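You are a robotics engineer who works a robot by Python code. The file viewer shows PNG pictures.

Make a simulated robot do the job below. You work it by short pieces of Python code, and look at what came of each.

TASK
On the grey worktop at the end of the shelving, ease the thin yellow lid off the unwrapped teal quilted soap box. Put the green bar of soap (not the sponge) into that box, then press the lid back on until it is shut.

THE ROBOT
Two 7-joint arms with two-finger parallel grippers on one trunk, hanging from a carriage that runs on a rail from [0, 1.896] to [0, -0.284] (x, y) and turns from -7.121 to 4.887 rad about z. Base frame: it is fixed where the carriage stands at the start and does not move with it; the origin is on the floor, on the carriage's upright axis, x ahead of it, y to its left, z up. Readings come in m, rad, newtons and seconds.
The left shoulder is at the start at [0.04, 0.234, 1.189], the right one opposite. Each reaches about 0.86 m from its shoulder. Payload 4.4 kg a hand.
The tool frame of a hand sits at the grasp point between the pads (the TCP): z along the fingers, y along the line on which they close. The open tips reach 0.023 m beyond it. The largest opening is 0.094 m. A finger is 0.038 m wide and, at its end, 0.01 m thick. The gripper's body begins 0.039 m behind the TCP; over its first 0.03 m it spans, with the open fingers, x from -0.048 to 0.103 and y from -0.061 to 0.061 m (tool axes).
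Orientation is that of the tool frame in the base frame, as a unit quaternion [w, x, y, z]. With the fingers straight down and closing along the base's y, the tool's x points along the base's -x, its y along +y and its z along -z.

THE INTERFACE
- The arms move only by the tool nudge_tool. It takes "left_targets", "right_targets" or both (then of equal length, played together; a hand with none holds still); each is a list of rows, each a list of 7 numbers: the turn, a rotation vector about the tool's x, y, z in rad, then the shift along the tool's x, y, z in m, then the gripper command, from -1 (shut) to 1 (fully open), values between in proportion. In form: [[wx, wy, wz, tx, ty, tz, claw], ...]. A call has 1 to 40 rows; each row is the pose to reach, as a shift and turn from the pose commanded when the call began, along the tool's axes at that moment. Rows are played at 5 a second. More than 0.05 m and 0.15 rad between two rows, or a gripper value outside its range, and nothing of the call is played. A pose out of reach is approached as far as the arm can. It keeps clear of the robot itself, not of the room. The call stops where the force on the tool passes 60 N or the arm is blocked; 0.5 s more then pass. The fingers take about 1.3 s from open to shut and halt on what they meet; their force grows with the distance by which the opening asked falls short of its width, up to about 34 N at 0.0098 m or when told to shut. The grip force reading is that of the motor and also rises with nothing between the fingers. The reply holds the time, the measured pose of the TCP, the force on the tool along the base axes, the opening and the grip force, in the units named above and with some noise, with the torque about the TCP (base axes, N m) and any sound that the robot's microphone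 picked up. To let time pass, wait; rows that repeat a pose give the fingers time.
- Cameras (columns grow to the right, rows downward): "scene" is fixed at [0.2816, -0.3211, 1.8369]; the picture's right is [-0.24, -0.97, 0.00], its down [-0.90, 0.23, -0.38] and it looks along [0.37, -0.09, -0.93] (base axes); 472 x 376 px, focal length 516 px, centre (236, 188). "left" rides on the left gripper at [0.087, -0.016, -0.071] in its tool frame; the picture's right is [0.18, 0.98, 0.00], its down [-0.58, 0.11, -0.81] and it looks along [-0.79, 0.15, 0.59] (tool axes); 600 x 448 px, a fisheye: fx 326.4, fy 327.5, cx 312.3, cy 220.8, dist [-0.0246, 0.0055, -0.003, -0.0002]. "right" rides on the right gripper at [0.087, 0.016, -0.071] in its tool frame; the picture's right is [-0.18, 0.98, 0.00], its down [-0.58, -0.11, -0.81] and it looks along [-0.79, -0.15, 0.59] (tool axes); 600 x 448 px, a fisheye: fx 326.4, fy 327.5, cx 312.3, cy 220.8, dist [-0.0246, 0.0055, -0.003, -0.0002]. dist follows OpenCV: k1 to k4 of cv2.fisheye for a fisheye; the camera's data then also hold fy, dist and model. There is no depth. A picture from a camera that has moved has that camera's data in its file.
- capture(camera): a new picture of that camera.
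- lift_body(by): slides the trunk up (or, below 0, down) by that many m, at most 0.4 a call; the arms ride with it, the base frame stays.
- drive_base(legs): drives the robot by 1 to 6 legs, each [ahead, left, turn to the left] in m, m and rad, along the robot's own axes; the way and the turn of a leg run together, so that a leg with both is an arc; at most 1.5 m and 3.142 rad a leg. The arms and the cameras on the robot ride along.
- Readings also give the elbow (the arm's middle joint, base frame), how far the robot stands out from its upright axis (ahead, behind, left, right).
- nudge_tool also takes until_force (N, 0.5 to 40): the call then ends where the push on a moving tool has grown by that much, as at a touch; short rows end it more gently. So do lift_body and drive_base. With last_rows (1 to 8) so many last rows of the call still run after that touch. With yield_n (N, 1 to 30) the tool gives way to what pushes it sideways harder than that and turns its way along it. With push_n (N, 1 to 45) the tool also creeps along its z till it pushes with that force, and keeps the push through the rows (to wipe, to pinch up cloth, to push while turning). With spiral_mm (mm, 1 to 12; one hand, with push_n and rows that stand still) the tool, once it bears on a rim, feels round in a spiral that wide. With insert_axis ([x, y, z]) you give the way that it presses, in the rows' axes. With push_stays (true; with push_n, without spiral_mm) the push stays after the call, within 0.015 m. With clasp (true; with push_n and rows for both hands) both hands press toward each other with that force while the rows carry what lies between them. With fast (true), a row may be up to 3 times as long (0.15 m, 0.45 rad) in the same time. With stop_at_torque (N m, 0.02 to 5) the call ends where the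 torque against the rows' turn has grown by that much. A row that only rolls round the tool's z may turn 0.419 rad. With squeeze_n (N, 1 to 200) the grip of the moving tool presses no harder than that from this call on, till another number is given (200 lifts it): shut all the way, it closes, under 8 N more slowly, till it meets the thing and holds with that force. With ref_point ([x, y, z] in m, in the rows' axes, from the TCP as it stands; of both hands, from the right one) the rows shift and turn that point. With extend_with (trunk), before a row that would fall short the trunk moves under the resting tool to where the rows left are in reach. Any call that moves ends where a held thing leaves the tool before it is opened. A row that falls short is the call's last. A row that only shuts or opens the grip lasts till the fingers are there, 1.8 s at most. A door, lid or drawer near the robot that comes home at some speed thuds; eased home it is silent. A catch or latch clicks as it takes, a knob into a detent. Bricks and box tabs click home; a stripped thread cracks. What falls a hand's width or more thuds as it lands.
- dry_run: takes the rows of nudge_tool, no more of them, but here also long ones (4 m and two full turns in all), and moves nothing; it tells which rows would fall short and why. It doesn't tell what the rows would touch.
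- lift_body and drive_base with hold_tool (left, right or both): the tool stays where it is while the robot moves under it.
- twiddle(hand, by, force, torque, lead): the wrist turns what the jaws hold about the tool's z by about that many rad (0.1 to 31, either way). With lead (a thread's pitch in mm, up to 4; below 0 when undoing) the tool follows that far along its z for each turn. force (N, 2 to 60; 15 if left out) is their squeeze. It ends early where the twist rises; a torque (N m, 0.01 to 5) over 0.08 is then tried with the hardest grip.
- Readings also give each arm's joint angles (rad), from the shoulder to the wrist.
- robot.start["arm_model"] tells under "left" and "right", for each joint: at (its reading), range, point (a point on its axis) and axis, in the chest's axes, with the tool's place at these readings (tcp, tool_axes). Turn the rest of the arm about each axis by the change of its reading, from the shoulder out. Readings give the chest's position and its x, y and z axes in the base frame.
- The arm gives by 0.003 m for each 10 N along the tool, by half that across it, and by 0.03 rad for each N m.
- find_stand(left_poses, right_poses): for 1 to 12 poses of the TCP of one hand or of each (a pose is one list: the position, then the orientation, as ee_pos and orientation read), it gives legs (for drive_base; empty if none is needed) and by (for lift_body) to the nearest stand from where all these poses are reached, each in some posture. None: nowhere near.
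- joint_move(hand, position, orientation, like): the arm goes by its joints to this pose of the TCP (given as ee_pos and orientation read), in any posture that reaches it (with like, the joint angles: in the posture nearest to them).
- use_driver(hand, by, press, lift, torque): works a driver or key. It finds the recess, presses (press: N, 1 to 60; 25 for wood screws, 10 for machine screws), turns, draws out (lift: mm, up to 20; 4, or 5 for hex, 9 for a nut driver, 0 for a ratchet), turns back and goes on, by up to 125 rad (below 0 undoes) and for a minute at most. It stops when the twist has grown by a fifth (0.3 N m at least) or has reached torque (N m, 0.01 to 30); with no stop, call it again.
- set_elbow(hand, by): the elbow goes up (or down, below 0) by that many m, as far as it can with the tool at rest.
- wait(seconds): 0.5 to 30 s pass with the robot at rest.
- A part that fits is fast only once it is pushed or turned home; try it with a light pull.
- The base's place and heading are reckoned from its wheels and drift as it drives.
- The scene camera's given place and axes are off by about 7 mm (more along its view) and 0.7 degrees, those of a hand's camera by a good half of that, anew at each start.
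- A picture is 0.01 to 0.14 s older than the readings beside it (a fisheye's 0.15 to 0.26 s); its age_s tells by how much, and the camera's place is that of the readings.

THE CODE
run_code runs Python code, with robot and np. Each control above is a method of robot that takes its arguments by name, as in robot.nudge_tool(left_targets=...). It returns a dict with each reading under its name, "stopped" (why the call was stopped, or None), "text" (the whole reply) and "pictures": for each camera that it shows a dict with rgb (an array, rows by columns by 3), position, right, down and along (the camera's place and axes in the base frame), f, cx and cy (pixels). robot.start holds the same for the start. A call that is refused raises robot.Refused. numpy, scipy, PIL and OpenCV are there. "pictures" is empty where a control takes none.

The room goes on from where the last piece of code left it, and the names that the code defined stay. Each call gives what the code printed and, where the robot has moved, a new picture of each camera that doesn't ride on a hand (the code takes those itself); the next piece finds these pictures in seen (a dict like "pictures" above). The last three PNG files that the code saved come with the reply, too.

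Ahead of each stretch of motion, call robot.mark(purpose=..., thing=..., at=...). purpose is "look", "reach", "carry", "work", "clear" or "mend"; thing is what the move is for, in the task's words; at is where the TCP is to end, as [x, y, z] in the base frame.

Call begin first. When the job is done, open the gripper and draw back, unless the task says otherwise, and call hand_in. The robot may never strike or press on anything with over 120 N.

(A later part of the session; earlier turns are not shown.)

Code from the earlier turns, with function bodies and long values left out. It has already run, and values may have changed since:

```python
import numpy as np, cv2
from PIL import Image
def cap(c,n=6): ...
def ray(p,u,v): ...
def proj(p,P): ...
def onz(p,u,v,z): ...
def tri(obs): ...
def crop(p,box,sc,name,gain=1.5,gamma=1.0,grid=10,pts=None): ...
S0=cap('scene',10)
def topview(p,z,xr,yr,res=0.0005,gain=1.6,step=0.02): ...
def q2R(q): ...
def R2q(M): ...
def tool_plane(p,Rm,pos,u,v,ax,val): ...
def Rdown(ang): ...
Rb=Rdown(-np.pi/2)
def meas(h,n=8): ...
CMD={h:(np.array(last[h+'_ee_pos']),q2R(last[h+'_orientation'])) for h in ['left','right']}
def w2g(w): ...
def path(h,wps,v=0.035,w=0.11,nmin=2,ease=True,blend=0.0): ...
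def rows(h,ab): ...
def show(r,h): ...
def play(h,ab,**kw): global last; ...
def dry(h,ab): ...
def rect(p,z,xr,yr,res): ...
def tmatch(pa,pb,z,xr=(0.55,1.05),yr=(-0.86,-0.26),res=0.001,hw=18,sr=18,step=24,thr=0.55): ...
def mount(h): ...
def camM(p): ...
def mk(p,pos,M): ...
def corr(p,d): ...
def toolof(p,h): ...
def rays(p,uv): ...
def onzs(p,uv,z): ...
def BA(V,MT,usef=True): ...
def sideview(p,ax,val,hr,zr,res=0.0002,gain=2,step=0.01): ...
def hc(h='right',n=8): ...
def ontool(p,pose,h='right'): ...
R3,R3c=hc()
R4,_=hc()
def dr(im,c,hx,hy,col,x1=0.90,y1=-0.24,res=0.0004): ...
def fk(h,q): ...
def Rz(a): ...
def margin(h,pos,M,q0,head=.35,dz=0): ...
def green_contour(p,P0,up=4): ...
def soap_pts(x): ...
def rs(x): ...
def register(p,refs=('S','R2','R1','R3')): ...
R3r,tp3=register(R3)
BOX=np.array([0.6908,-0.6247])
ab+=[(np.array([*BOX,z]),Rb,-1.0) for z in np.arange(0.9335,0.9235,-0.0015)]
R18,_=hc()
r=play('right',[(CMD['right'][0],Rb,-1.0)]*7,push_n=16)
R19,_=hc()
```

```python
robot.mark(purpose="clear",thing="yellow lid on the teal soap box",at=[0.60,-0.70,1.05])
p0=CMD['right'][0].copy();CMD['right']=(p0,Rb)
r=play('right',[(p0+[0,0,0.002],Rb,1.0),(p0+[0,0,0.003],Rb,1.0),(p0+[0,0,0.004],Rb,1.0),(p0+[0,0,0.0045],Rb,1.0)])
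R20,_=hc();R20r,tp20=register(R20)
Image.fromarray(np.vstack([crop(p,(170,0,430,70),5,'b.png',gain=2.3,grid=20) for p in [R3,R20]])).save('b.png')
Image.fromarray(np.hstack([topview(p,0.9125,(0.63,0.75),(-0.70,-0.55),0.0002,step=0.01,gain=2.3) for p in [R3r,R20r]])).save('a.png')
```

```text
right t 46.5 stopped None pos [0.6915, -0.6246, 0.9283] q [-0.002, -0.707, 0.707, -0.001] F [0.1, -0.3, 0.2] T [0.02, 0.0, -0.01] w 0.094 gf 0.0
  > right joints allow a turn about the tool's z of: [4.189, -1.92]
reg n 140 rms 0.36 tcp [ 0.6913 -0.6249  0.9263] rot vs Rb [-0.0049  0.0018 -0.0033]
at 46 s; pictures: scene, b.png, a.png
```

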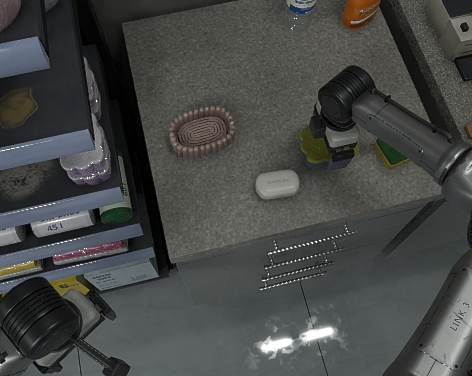

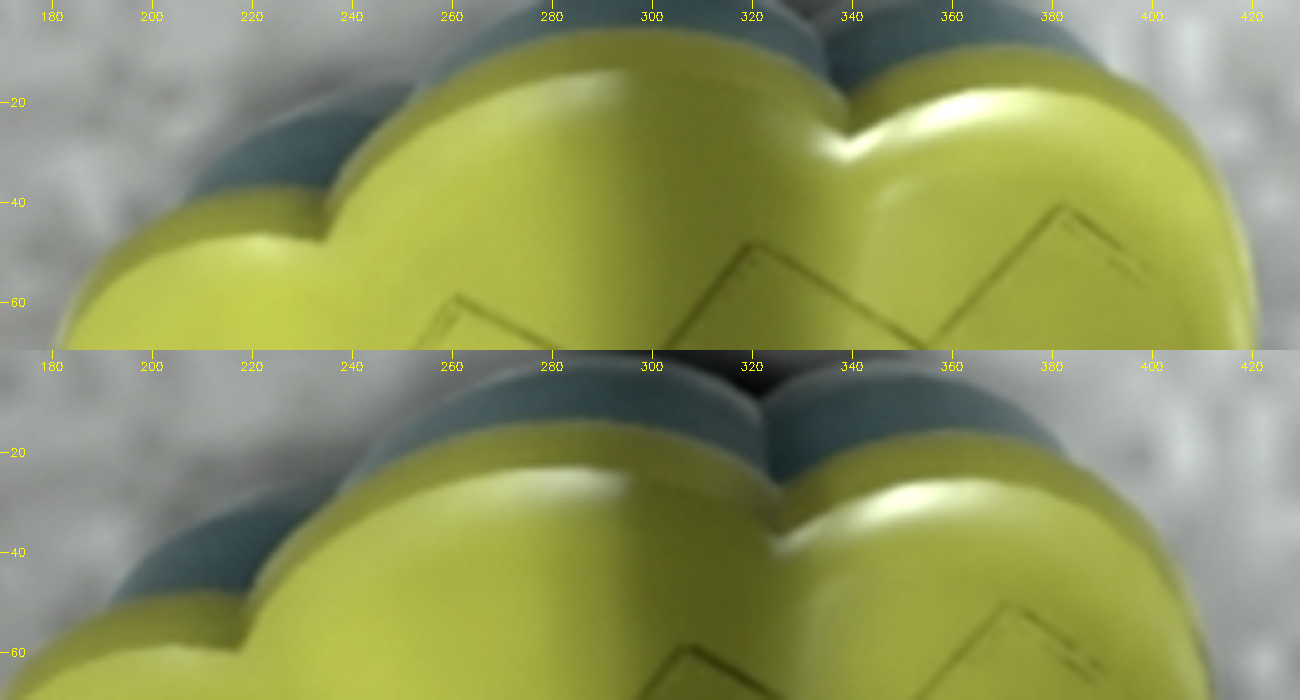

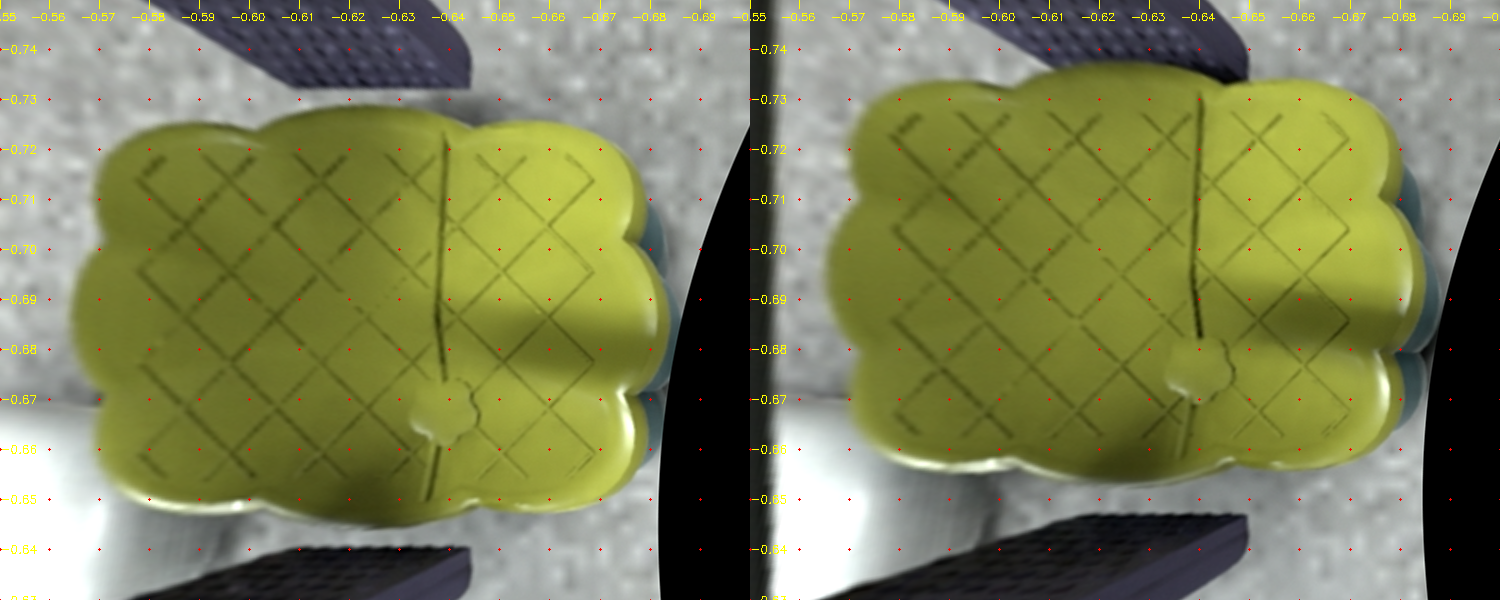

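```python
CMD['right']=(np.array([0.691,-0.6248,0.9272]),Rb)
ab=[(np.array([0.6935,-0.6248,0.929]),Rb,1.0),(np.array([0.6945,-0.6248,0.935]),Rb,1.0),(np.array([0.6945,-0.6248,0.947]),Rb,1.0),(np.array([0.6945,-0.626,0.966]),Rb,1.0),(np.array([0.691,-0.636,0.99]),Rb,1.0),(np.array([0.68,-0.658,1.012]),Rb,1.0),(np.array([0.665,-0.685,1.03]),Rb,1.0),(np.array([0.651,-0.71,1.044]),Rb,1.0),(np.array([0.643,-0.724,1.052]),Rb,1.0),(np.array([0.64,-0.73,1.055]),Rb,1.0)]
t=dry('right',ab)
if 'every row' in t['text']:
    robot.mark(purpose="clear",thing="shut teal soap box",at=[0.64,-0.73,1.055])
    r=play('right',ab)
    R21,R21c=hc();S21=cap('scene',10)
    crop(R21,(170,40,420,240),5,'a.png',gain=2,grid=20)
    Image.fromarray(np.hstack([crop(p,(285,110,375,185),8,'b.png',gain=1.6) for p in [S0,S21]])).save('b.png')
    Image.fromarray(np.hstack([crop(p,(110,0,472,280),2,'c.png',gain=1.5,grid=50) for p in [S0,S21]])).save('c.png')
```

```text
every row is in reach
right t 49.0 stopped None pos [0.6402, -0.7286, 1.0583] q [0.0, -0.707, 0.707, -0.002] F [-0.5, 0.4, -1.7] T [-0.01, 0.01, 0.0] w 0.094 gf 0.0
  > right joints allow a turn about the tool's z of: [4.189, -1.571]
at 49 s; pictures: scene, a.png, b.png, c.png
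```

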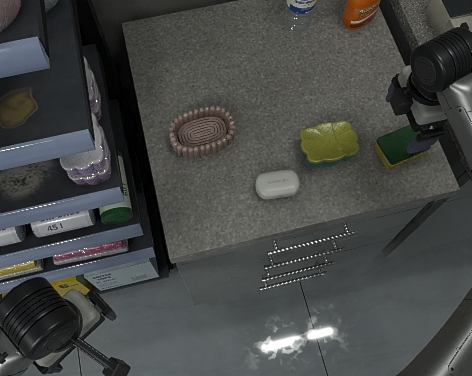

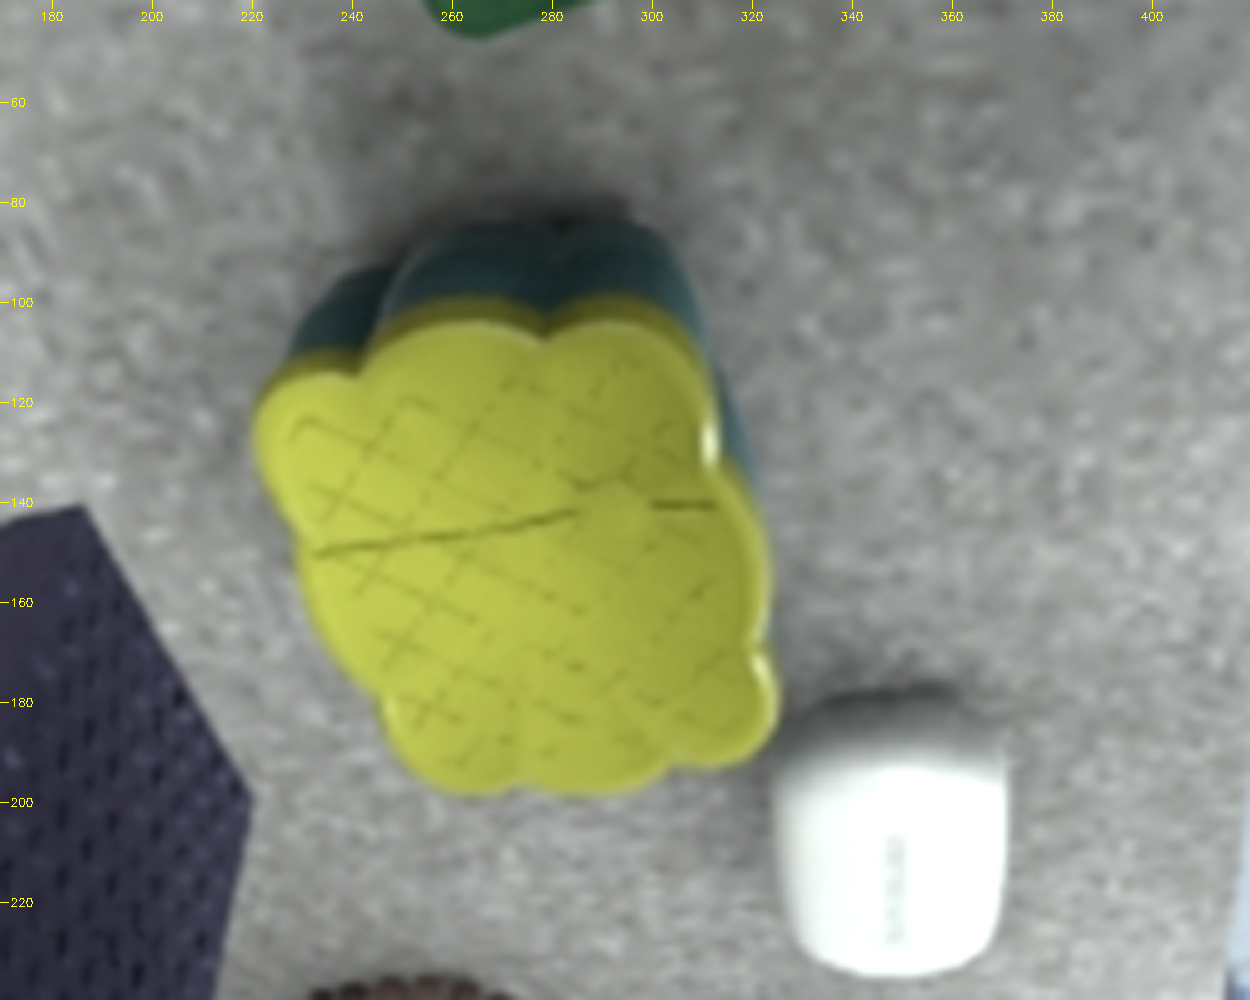

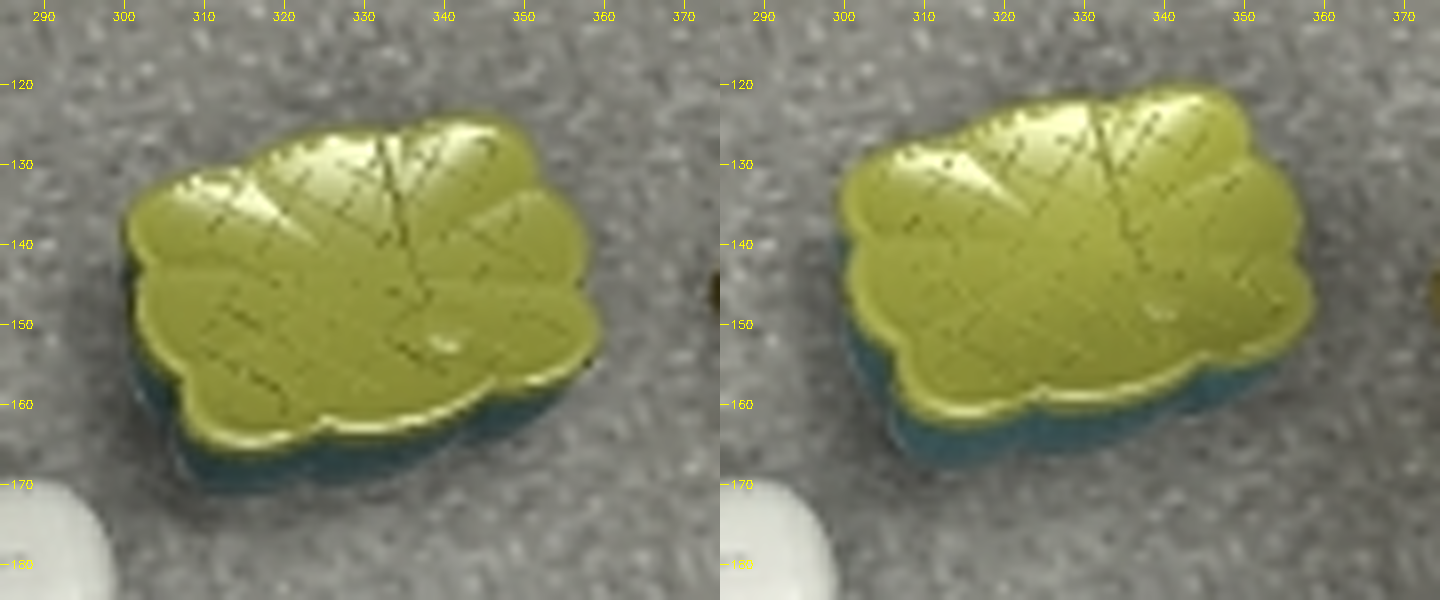

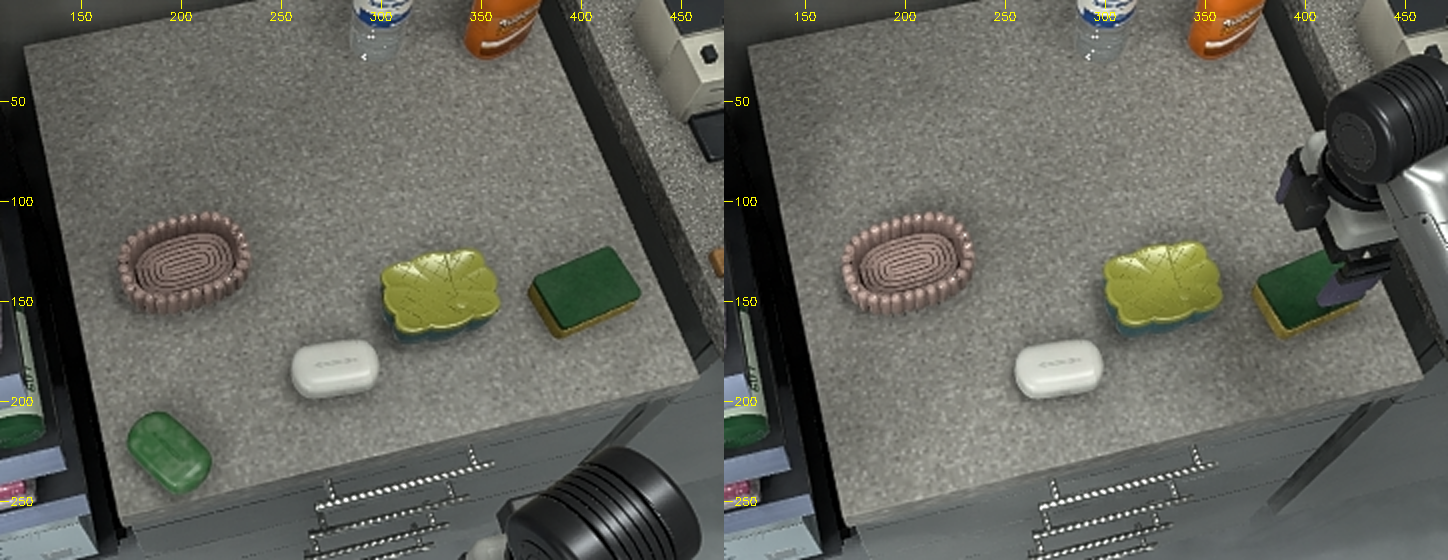

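Request:
hand_in()

```text
Handed in.
```

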